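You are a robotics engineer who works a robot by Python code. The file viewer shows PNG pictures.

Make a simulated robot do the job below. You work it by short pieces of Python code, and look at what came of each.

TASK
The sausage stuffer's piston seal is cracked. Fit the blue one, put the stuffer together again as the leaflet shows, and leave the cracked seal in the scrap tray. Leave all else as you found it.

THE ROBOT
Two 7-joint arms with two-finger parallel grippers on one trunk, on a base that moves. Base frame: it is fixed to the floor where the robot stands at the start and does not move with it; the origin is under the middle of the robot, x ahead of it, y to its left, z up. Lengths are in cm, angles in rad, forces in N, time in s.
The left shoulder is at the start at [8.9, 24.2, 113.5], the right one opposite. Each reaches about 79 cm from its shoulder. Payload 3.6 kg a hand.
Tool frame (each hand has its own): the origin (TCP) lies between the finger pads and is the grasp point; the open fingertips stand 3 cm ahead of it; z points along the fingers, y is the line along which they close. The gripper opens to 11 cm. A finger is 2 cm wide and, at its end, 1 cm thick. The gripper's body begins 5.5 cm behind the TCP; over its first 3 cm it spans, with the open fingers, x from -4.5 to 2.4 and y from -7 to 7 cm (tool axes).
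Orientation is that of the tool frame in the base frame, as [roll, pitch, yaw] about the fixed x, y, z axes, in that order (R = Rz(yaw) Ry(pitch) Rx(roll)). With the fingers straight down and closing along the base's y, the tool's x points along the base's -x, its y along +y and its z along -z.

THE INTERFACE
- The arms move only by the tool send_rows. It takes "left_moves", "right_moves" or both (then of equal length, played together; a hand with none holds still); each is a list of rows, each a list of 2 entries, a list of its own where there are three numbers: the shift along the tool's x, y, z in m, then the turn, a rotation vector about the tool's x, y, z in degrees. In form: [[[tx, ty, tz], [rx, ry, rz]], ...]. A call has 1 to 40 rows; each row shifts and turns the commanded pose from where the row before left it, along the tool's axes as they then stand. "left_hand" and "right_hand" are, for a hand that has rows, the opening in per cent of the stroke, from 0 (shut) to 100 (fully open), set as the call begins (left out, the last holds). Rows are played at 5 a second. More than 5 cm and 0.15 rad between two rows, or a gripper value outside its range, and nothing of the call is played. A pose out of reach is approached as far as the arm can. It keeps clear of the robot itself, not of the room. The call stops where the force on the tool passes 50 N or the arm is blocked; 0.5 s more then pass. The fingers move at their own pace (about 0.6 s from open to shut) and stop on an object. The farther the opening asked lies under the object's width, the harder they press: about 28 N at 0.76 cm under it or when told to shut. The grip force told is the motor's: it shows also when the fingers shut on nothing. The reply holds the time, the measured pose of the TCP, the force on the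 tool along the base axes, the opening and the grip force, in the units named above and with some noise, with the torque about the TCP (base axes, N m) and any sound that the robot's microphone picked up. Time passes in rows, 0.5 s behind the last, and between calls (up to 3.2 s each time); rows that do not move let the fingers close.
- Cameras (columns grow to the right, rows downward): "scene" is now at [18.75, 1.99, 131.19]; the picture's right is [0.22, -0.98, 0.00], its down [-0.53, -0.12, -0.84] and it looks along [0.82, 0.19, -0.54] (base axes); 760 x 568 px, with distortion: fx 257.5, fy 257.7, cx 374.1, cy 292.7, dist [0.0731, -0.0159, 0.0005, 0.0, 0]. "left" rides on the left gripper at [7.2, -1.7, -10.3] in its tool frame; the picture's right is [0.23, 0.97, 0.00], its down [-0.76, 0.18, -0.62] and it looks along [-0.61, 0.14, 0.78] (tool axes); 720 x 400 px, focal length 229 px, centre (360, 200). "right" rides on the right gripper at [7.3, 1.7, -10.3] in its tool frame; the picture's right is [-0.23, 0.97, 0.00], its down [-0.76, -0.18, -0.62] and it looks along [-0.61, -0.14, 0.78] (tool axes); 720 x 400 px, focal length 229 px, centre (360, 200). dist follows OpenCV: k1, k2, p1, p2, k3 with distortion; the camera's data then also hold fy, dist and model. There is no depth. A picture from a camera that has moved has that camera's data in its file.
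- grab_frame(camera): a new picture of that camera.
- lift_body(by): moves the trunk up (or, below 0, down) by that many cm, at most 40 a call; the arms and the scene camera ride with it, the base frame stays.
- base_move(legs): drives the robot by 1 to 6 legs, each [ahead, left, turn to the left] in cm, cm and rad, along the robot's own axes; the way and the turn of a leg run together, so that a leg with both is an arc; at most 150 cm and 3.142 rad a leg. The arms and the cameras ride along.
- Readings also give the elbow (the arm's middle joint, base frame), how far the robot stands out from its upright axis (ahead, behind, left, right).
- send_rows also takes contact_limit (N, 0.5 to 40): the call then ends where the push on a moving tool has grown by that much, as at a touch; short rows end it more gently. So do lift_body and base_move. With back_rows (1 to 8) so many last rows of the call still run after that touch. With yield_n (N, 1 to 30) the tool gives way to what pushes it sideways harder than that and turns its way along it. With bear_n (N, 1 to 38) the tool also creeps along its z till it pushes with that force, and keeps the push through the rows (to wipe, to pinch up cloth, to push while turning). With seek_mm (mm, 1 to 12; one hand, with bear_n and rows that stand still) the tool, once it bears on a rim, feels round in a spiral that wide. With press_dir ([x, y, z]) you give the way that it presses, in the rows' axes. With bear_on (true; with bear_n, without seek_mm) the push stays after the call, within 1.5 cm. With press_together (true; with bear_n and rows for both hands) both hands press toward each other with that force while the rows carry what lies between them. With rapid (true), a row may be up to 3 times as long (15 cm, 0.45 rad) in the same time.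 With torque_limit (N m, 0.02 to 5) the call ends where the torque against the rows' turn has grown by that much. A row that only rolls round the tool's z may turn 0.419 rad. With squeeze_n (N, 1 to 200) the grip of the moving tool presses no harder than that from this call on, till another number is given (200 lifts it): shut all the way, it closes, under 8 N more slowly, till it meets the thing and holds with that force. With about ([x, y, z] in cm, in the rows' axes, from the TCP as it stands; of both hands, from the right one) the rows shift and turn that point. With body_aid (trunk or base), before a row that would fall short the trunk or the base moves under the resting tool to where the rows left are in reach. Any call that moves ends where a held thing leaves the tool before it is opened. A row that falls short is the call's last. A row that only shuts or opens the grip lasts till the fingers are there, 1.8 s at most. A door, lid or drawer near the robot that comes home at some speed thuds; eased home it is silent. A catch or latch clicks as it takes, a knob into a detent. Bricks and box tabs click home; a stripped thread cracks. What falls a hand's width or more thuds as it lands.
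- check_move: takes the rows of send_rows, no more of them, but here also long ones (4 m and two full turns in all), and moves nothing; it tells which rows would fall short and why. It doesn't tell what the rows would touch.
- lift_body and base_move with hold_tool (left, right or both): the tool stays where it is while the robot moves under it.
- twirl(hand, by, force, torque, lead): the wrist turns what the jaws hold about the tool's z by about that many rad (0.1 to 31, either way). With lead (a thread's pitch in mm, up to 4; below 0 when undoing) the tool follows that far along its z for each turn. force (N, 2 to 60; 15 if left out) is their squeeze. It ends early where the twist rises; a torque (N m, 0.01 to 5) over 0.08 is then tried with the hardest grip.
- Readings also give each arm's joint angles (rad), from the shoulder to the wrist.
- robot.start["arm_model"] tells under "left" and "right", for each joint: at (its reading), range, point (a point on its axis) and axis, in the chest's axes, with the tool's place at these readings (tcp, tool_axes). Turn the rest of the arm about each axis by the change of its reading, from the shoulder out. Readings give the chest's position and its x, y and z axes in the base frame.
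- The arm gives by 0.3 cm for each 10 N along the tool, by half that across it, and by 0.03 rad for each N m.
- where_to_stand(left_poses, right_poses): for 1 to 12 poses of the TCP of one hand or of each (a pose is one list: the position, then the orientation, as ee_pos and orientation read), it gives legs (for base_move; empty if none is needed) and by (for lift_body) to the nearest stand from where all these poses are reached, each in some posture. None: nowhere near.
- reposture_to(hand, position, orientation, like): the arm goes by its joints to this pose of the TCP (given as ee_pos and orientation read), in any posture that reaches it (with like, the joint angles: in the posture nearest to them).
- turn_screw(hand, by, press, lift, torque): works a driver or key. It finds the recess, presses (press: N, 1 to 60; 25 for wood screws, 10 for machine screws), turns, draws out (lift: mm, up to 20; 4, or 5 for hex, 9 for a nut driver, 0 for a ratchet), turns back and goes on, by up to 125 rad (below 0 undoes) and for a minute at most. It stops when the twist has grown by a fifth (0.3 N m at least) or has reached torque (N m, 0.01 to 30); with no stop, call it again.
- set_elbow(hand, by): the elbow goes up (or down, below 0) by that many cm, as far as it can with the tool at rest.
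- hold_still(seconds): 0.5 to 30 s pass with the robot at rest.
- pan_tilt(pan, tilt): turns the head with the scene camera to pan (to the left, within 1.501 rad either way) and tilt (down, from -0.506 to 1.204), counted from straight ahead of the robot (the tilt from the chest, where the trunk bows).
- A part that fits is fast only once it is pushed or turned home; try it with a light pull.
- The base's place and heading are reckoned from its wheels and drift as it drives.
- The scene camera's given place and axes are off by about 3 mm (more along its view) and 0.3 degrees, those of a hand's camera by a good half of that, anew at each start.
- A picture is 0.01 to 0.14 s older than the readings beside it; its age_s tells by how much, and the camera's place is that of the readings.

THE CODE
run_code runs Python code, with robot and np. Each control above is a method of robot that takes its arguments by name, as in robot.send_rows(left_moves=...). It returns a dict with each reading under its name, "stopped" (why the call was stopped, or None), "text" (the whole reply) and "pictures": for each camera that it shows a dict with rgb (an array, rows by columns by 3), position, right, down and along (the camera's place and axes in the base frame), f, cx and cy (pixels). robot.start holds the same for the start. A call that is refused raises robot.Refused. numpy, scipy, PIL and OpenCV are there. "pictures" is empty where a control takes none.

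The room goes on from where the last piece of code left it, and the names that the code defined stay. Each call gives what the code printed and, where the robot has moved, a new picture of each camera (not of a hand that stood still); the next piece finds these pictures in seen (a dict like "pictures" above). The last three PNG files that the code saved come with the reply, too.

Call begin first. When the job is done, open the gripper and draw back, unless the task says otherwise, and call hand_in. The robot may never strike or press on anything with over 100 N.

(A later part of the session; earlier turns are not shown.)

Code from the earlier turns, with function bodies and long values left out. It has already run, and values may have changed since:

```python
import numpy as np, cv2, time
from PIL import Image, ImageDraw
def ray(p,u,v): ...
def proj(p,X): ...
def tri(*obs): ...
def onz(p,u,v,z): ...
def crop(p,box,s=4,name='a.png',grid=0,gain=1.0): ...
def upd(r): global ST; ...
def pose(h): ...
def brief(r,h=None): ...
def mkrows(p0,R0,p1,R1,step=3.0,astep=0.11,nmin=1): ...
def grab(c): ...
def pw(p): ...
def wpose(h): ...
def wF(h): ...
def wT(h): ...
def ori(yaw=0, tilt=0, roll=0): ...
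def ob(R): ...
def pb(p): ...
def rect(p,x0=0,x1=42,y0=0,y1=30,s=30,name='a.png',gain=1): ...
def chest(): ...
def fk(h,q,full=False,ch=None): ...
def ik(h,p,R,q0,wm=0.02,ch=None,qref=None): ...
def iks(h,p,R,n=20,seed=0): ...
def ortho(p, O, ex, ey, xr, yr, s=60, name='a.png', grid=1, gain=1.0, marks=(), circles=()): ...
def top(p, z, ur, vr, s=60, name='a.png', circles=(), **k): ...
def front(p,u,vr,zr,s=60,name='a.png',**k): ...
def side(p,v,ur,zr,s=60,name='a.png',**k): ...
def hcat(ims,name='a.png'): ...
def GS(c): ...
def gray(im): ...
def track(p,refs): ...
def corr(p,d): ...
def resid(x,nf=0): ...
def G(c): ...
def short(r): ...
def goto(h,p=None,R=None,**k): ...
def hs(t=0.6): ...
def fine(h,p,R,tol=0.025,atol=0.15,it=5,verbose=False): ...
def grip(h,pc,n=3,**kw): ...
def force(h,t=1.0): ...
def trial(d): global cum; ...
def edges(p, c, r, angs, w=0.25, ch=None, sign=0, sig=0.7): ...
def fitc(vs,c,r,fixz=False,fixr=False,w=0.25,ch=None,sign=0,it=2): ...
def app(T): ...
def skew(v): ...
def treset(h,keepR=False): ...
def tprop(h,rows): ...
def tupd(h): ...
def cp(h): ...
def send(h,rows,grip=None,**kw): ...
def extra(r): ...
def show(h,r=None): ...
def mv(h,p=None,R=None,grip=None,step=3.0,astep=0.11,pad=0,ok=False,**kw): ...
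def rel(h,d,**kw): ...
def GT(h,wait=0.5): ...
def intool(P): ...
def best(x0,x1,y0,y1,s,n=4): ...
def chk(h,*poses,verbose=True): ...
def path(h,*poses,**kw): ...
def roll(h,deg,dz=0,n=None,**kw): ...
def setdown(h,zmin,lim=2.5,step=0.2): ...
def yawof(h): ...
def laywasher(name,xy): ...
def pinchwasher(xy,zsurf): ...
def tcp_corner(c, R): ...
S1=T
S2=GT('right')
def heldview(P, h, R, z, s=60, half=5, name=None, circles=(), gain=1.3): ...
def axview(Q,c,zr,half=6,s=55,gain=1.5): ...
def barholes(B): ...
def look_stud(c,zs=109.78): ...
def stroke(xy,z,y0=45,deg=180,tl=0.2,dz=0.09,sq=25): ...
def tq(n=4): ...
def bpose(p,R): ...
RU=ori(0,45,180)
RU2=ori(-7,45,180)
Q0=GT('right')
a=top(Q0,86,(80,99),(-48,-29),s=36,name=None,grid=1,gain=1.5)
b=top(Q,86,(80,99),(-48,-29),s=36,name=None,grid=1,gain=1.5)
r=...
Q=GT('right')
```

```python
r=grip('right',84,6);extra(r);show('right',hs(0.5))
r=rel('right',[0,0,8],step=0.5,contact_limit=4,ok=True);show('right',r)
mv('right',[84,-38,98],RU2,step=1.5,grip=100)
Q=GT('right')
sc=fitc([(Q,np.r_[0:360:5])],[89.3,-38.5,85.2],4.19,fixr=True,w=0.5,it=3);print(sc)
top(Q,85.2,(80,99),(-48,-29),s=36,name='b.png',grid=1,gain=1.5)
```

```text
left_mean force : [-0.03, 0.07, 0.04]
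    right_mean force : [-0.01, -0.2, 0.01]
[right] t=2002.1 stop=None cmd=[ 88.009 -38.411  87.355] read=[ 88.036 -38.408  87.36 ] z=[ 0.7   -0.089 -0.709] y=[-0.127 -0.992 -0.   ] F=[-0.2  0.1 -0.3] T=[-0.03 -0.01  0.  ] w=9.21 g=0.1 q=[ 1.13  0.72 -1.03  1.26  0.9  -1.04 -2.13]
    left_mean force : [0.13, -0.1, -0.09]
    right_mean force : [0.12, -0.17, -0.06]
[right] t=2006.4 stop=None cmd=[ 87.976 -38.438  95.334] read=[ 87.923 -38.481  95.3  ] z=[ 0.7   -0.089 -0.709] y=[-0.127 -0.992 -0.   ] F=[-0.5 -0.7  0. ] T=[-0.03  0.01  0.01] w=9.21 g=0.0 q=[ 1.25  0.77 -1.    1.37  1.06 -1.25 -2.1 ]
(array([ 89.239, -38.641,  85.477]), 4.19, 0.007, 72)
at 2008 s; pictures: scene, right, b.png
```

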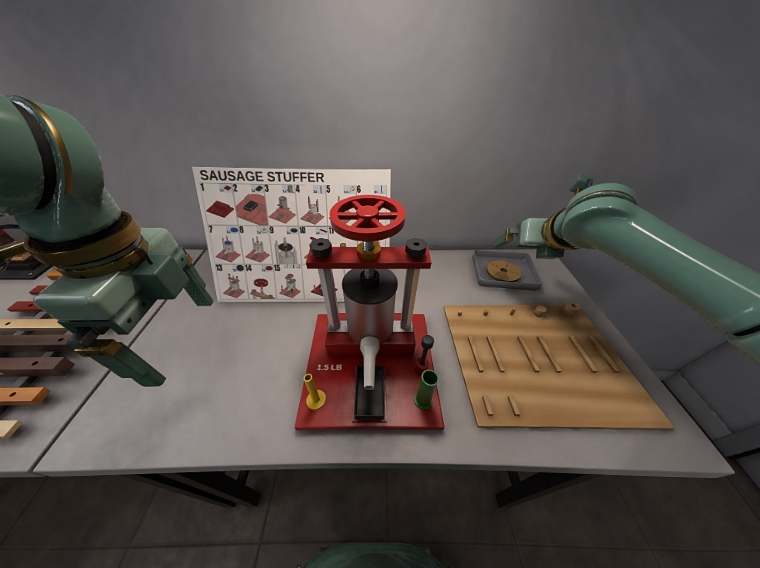

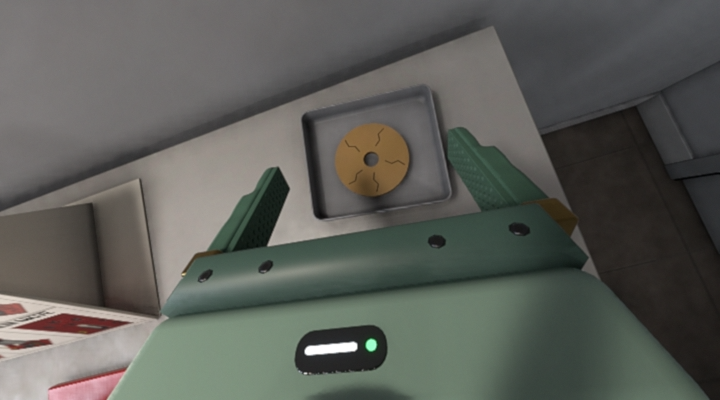

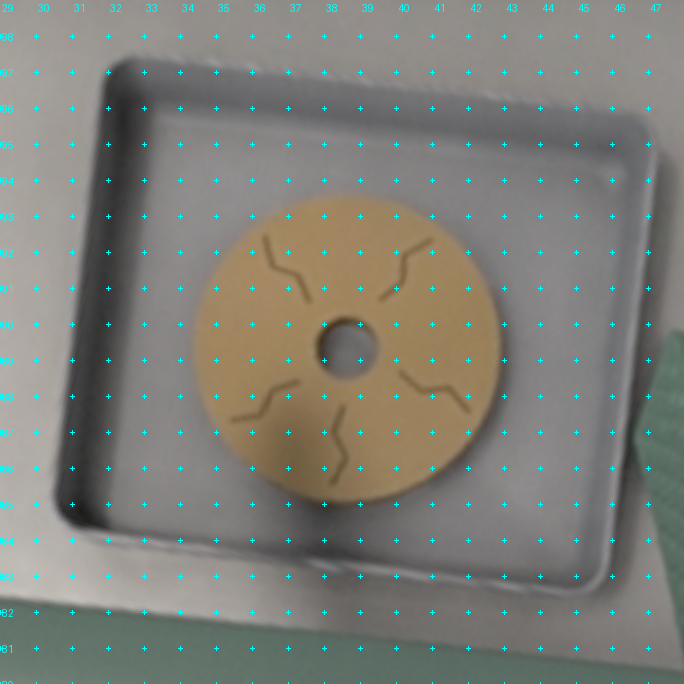

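```python
path('right',([70,-39,102],RU),([58,-40,102],RU),step=2.0)
S1=G('scene')
Image.fromarray(S1['rgb'][160:450,260:480]).resize((880,1160),Image.LANCZOS).save('a.png')
r=upd(robot.lift_body(by=16,contact_limit=10));treset('left');treset('right');show('right',r);show('left',r)
S2=G('scene')
S0=robot.start['pictures']['scene']
print([k for k in S0.keys() if k!='rgb'],S0['position'])
try:
    S0w=pw(S0)
    a=top(S0w,84.3,(40,102),(-60,90),s=9,name=None,grid=10,gain=1.4)
    b=top(S2,84.3,(40,102),(-60,90),s=9,name=None,grid=10,gain=1.4)
    im=Image.new('RGB',(a.width,a.height*2+6));im.paste(a,(0,0));im.paste(b,(0,a.height+6));im.save('b.png')
except Exception as e:
    print(e)
Image.fromarray(S0['rgb']).resize((1140,852),Image.LANCZOS).save('c.png')
```

```text
6 right hand would fall short: row 6 (row 6: joint 4 at its end (1 is at the shoulder); short by 2.0 cm and 0.0 rad; the last pose is in reach with the trunk moved by 5.0 cm; with body_aid the robot looks for a place from which the rows are in reach)
Traceback (most recent call last):
  File "code153", line 1, in <module>
    path('right',([70,-39,102],RU),([58,-40,102],RU),step=2.0)
    ~~~~^^^^^^^^^^^^^^^^^^^^^^^^^^^^^^^^^^^^^^^^^^^^^^^^^^^^^^
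  File "code35", line 10, in path
    if not chk(h,*poses,verbose=False): raise RuntimeError('path not in reach')
                                        ^^^^^^^^^^^^^^^^^^^^^^^^^^^^^^^^^^^^^^^
RuntimeError: path not in reach
at 2008 s; pictures: scene
```

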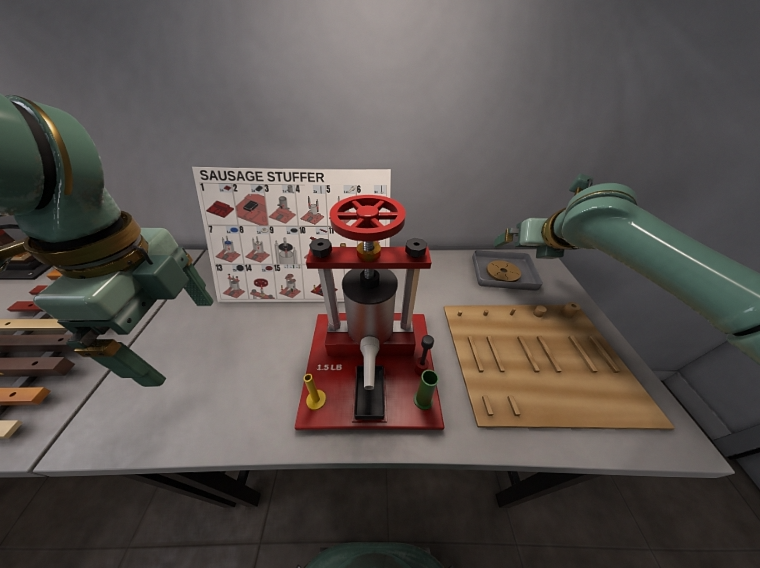

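```python
path('right',([72,-40,102],RU),([64,-46,102],RU),step=2.0)
S1=G('scene')
Image.fromarray(S1['rgb'][160:450,260:480]).resize((880,1160),Image.LANCZOS).save('a.png')
r=upd(robot.lift_body(by=16,contact_limit=10));treset('left');treset('right');show('right',r);show('left',r)
S2=G('scene')
S0=robot.start['pictures']['scene']
try:
    S0w=pw(S0)
    a=top(S0w,84.3,(40,102),(-60,90),s=9,name=None,grid=10,gain=1.4)
    b=top(S2,84.3,(40,102),(-60,90),s=9,name=None,grid=10,gain=1.4)
    im=Image.new('RGB',(a.width,a.height*2+6));im.paste(a,(0,0));im.paste(b,(0,a.height+6));im.save('b.png')
except Exception as e:
    print(e)
Image.fromarray(S0['rgb']).resize((1140,852),Image.LANCZOS).save('c.png')
```

```text
[right] t=2021.6 stop=None cmd=[ 64.019 -46.011 117.85 ] read=[ 64.019 -46.011 117.85 ] z=[ 0.71  -0.002 -0.705] y=[ 0.001 -1.     0.003] F=[-0.4  0.5  0.6] T=[0.01 0.03 0.02] w=10.99 g=0.1 q=[ 0.68  1.58 -0.66  2.13  1.34 -1.03 -2.14]
[left] t=2021.6 stop=None cmd=[ 54.918  21.917 122.1  ] read=[ 54.918  21.917 122.1  ] z=[-0.002 -0.    -1.   ] y=[ 1.     0.    -0.002] F=[-0.1  0.  -1.1] T=[ 0.    0.01 -0.02] w=11.03 g=0.1 q=[ 1.9   1.03 -1.59  2.13  2.52 -2.08  0.25]
at 2022 s; pictures: scene, right, left, a.png, b.png, c.png
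```

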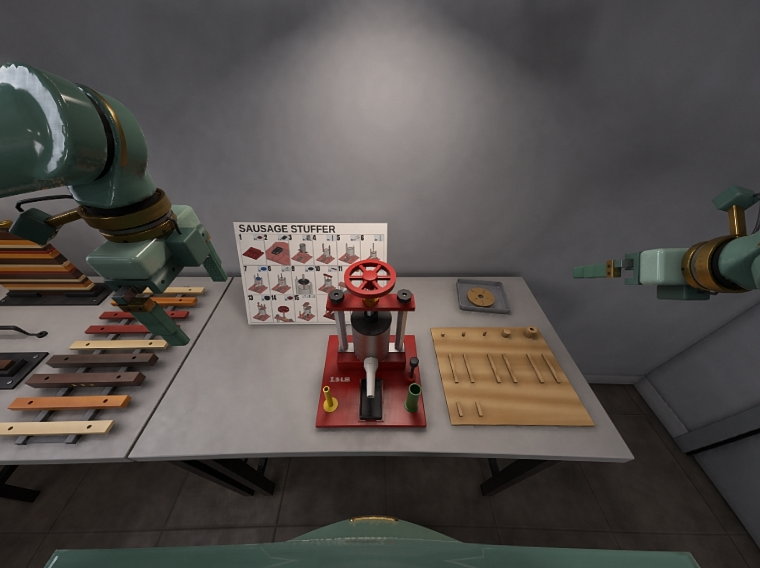

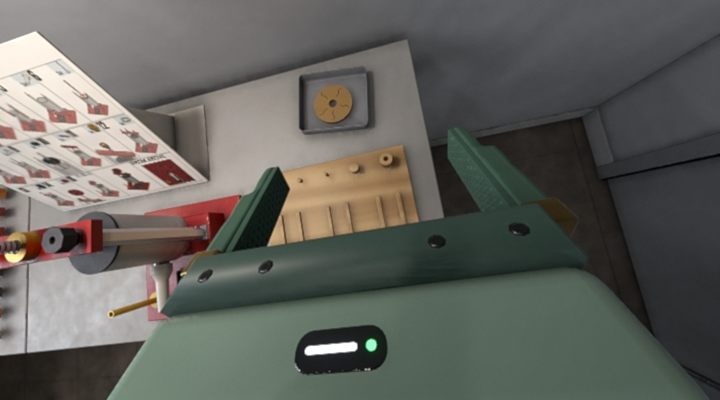

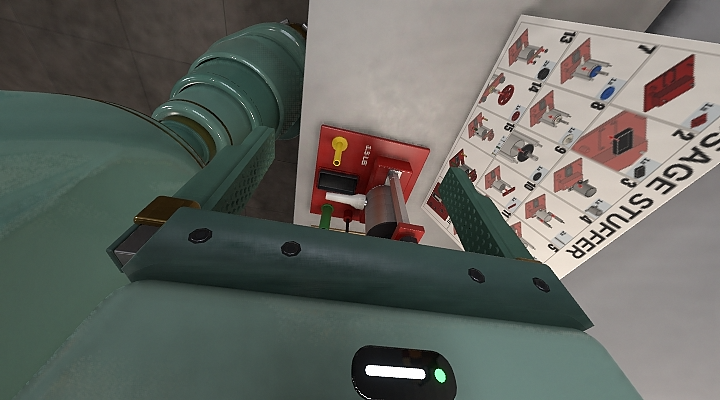

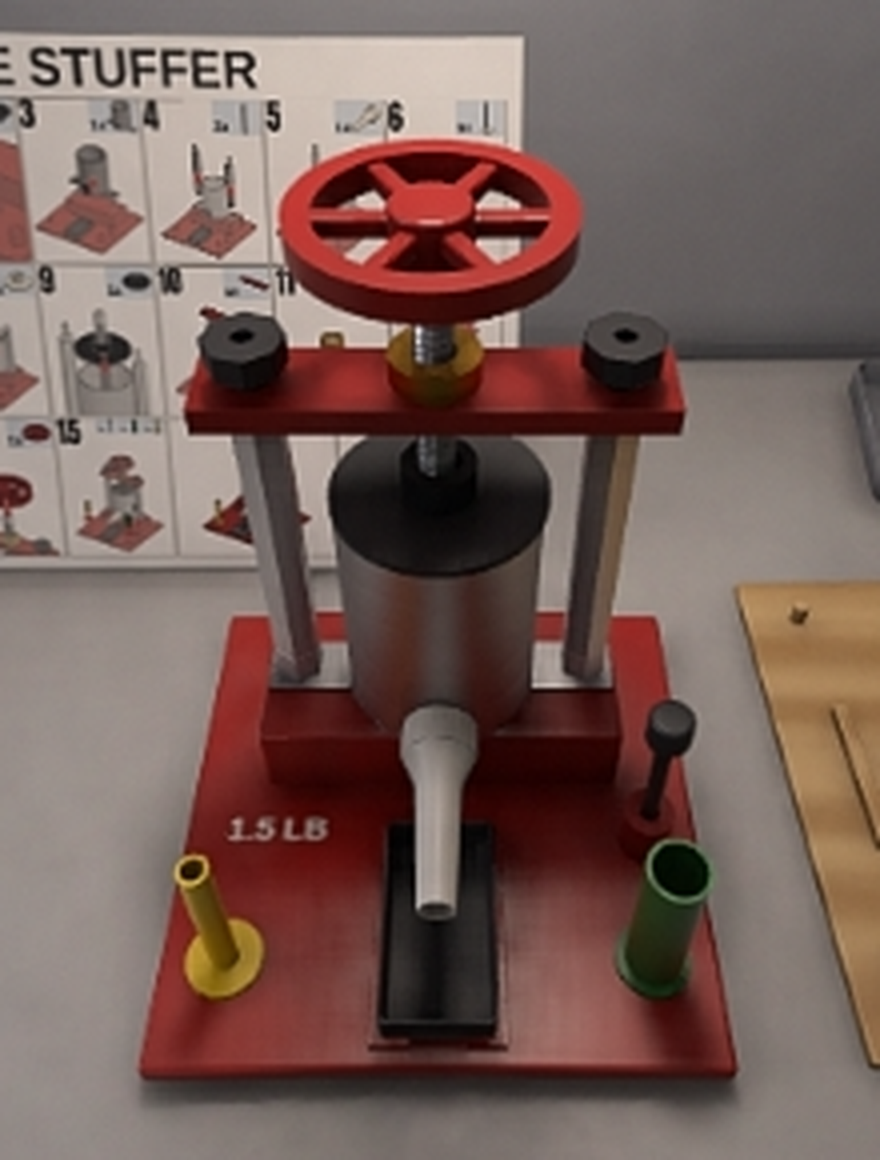

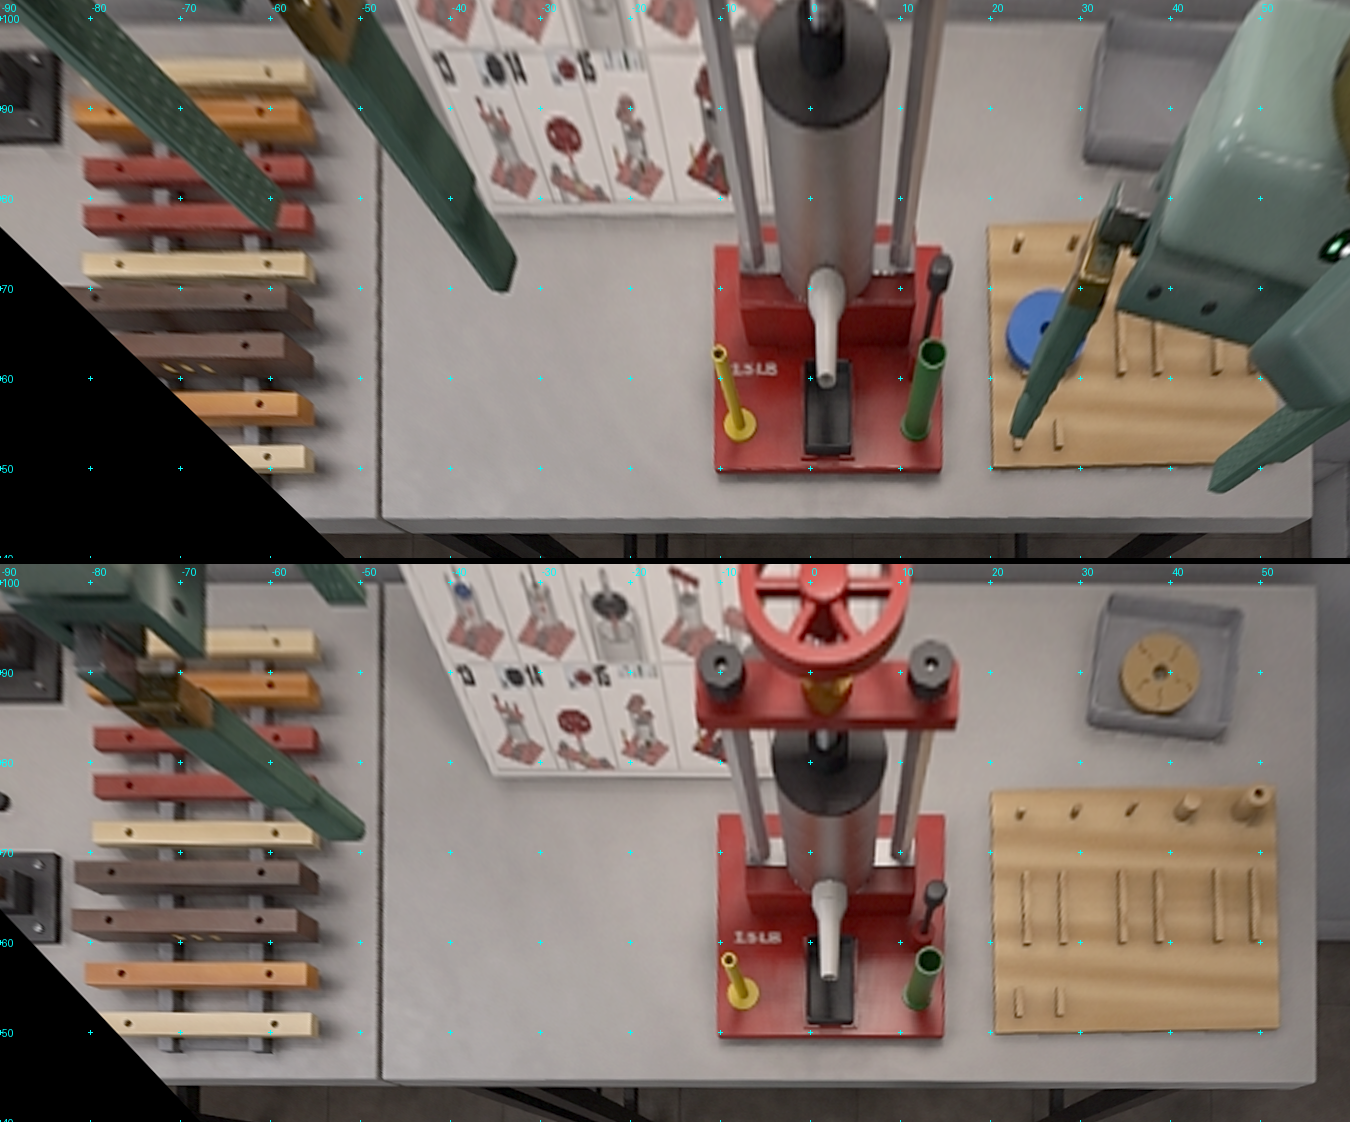

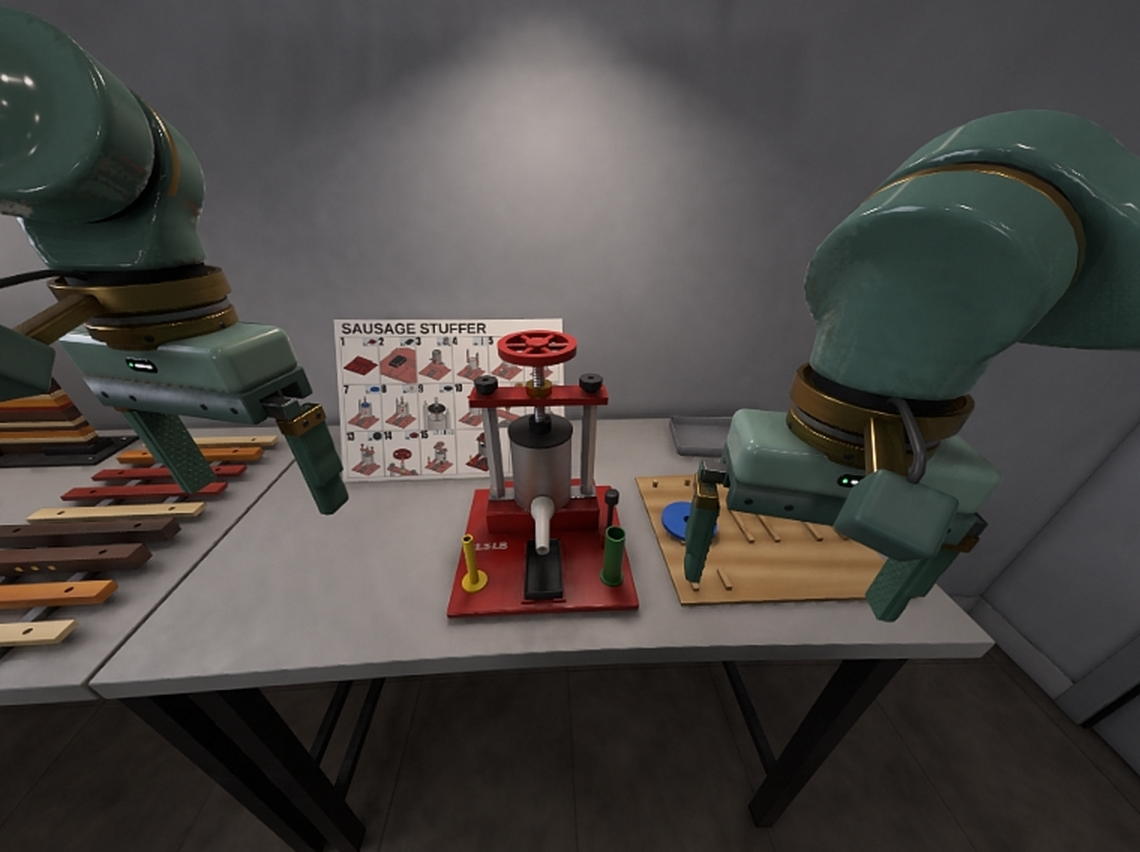

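Request:
hand_in()

```text
Handed in.
```

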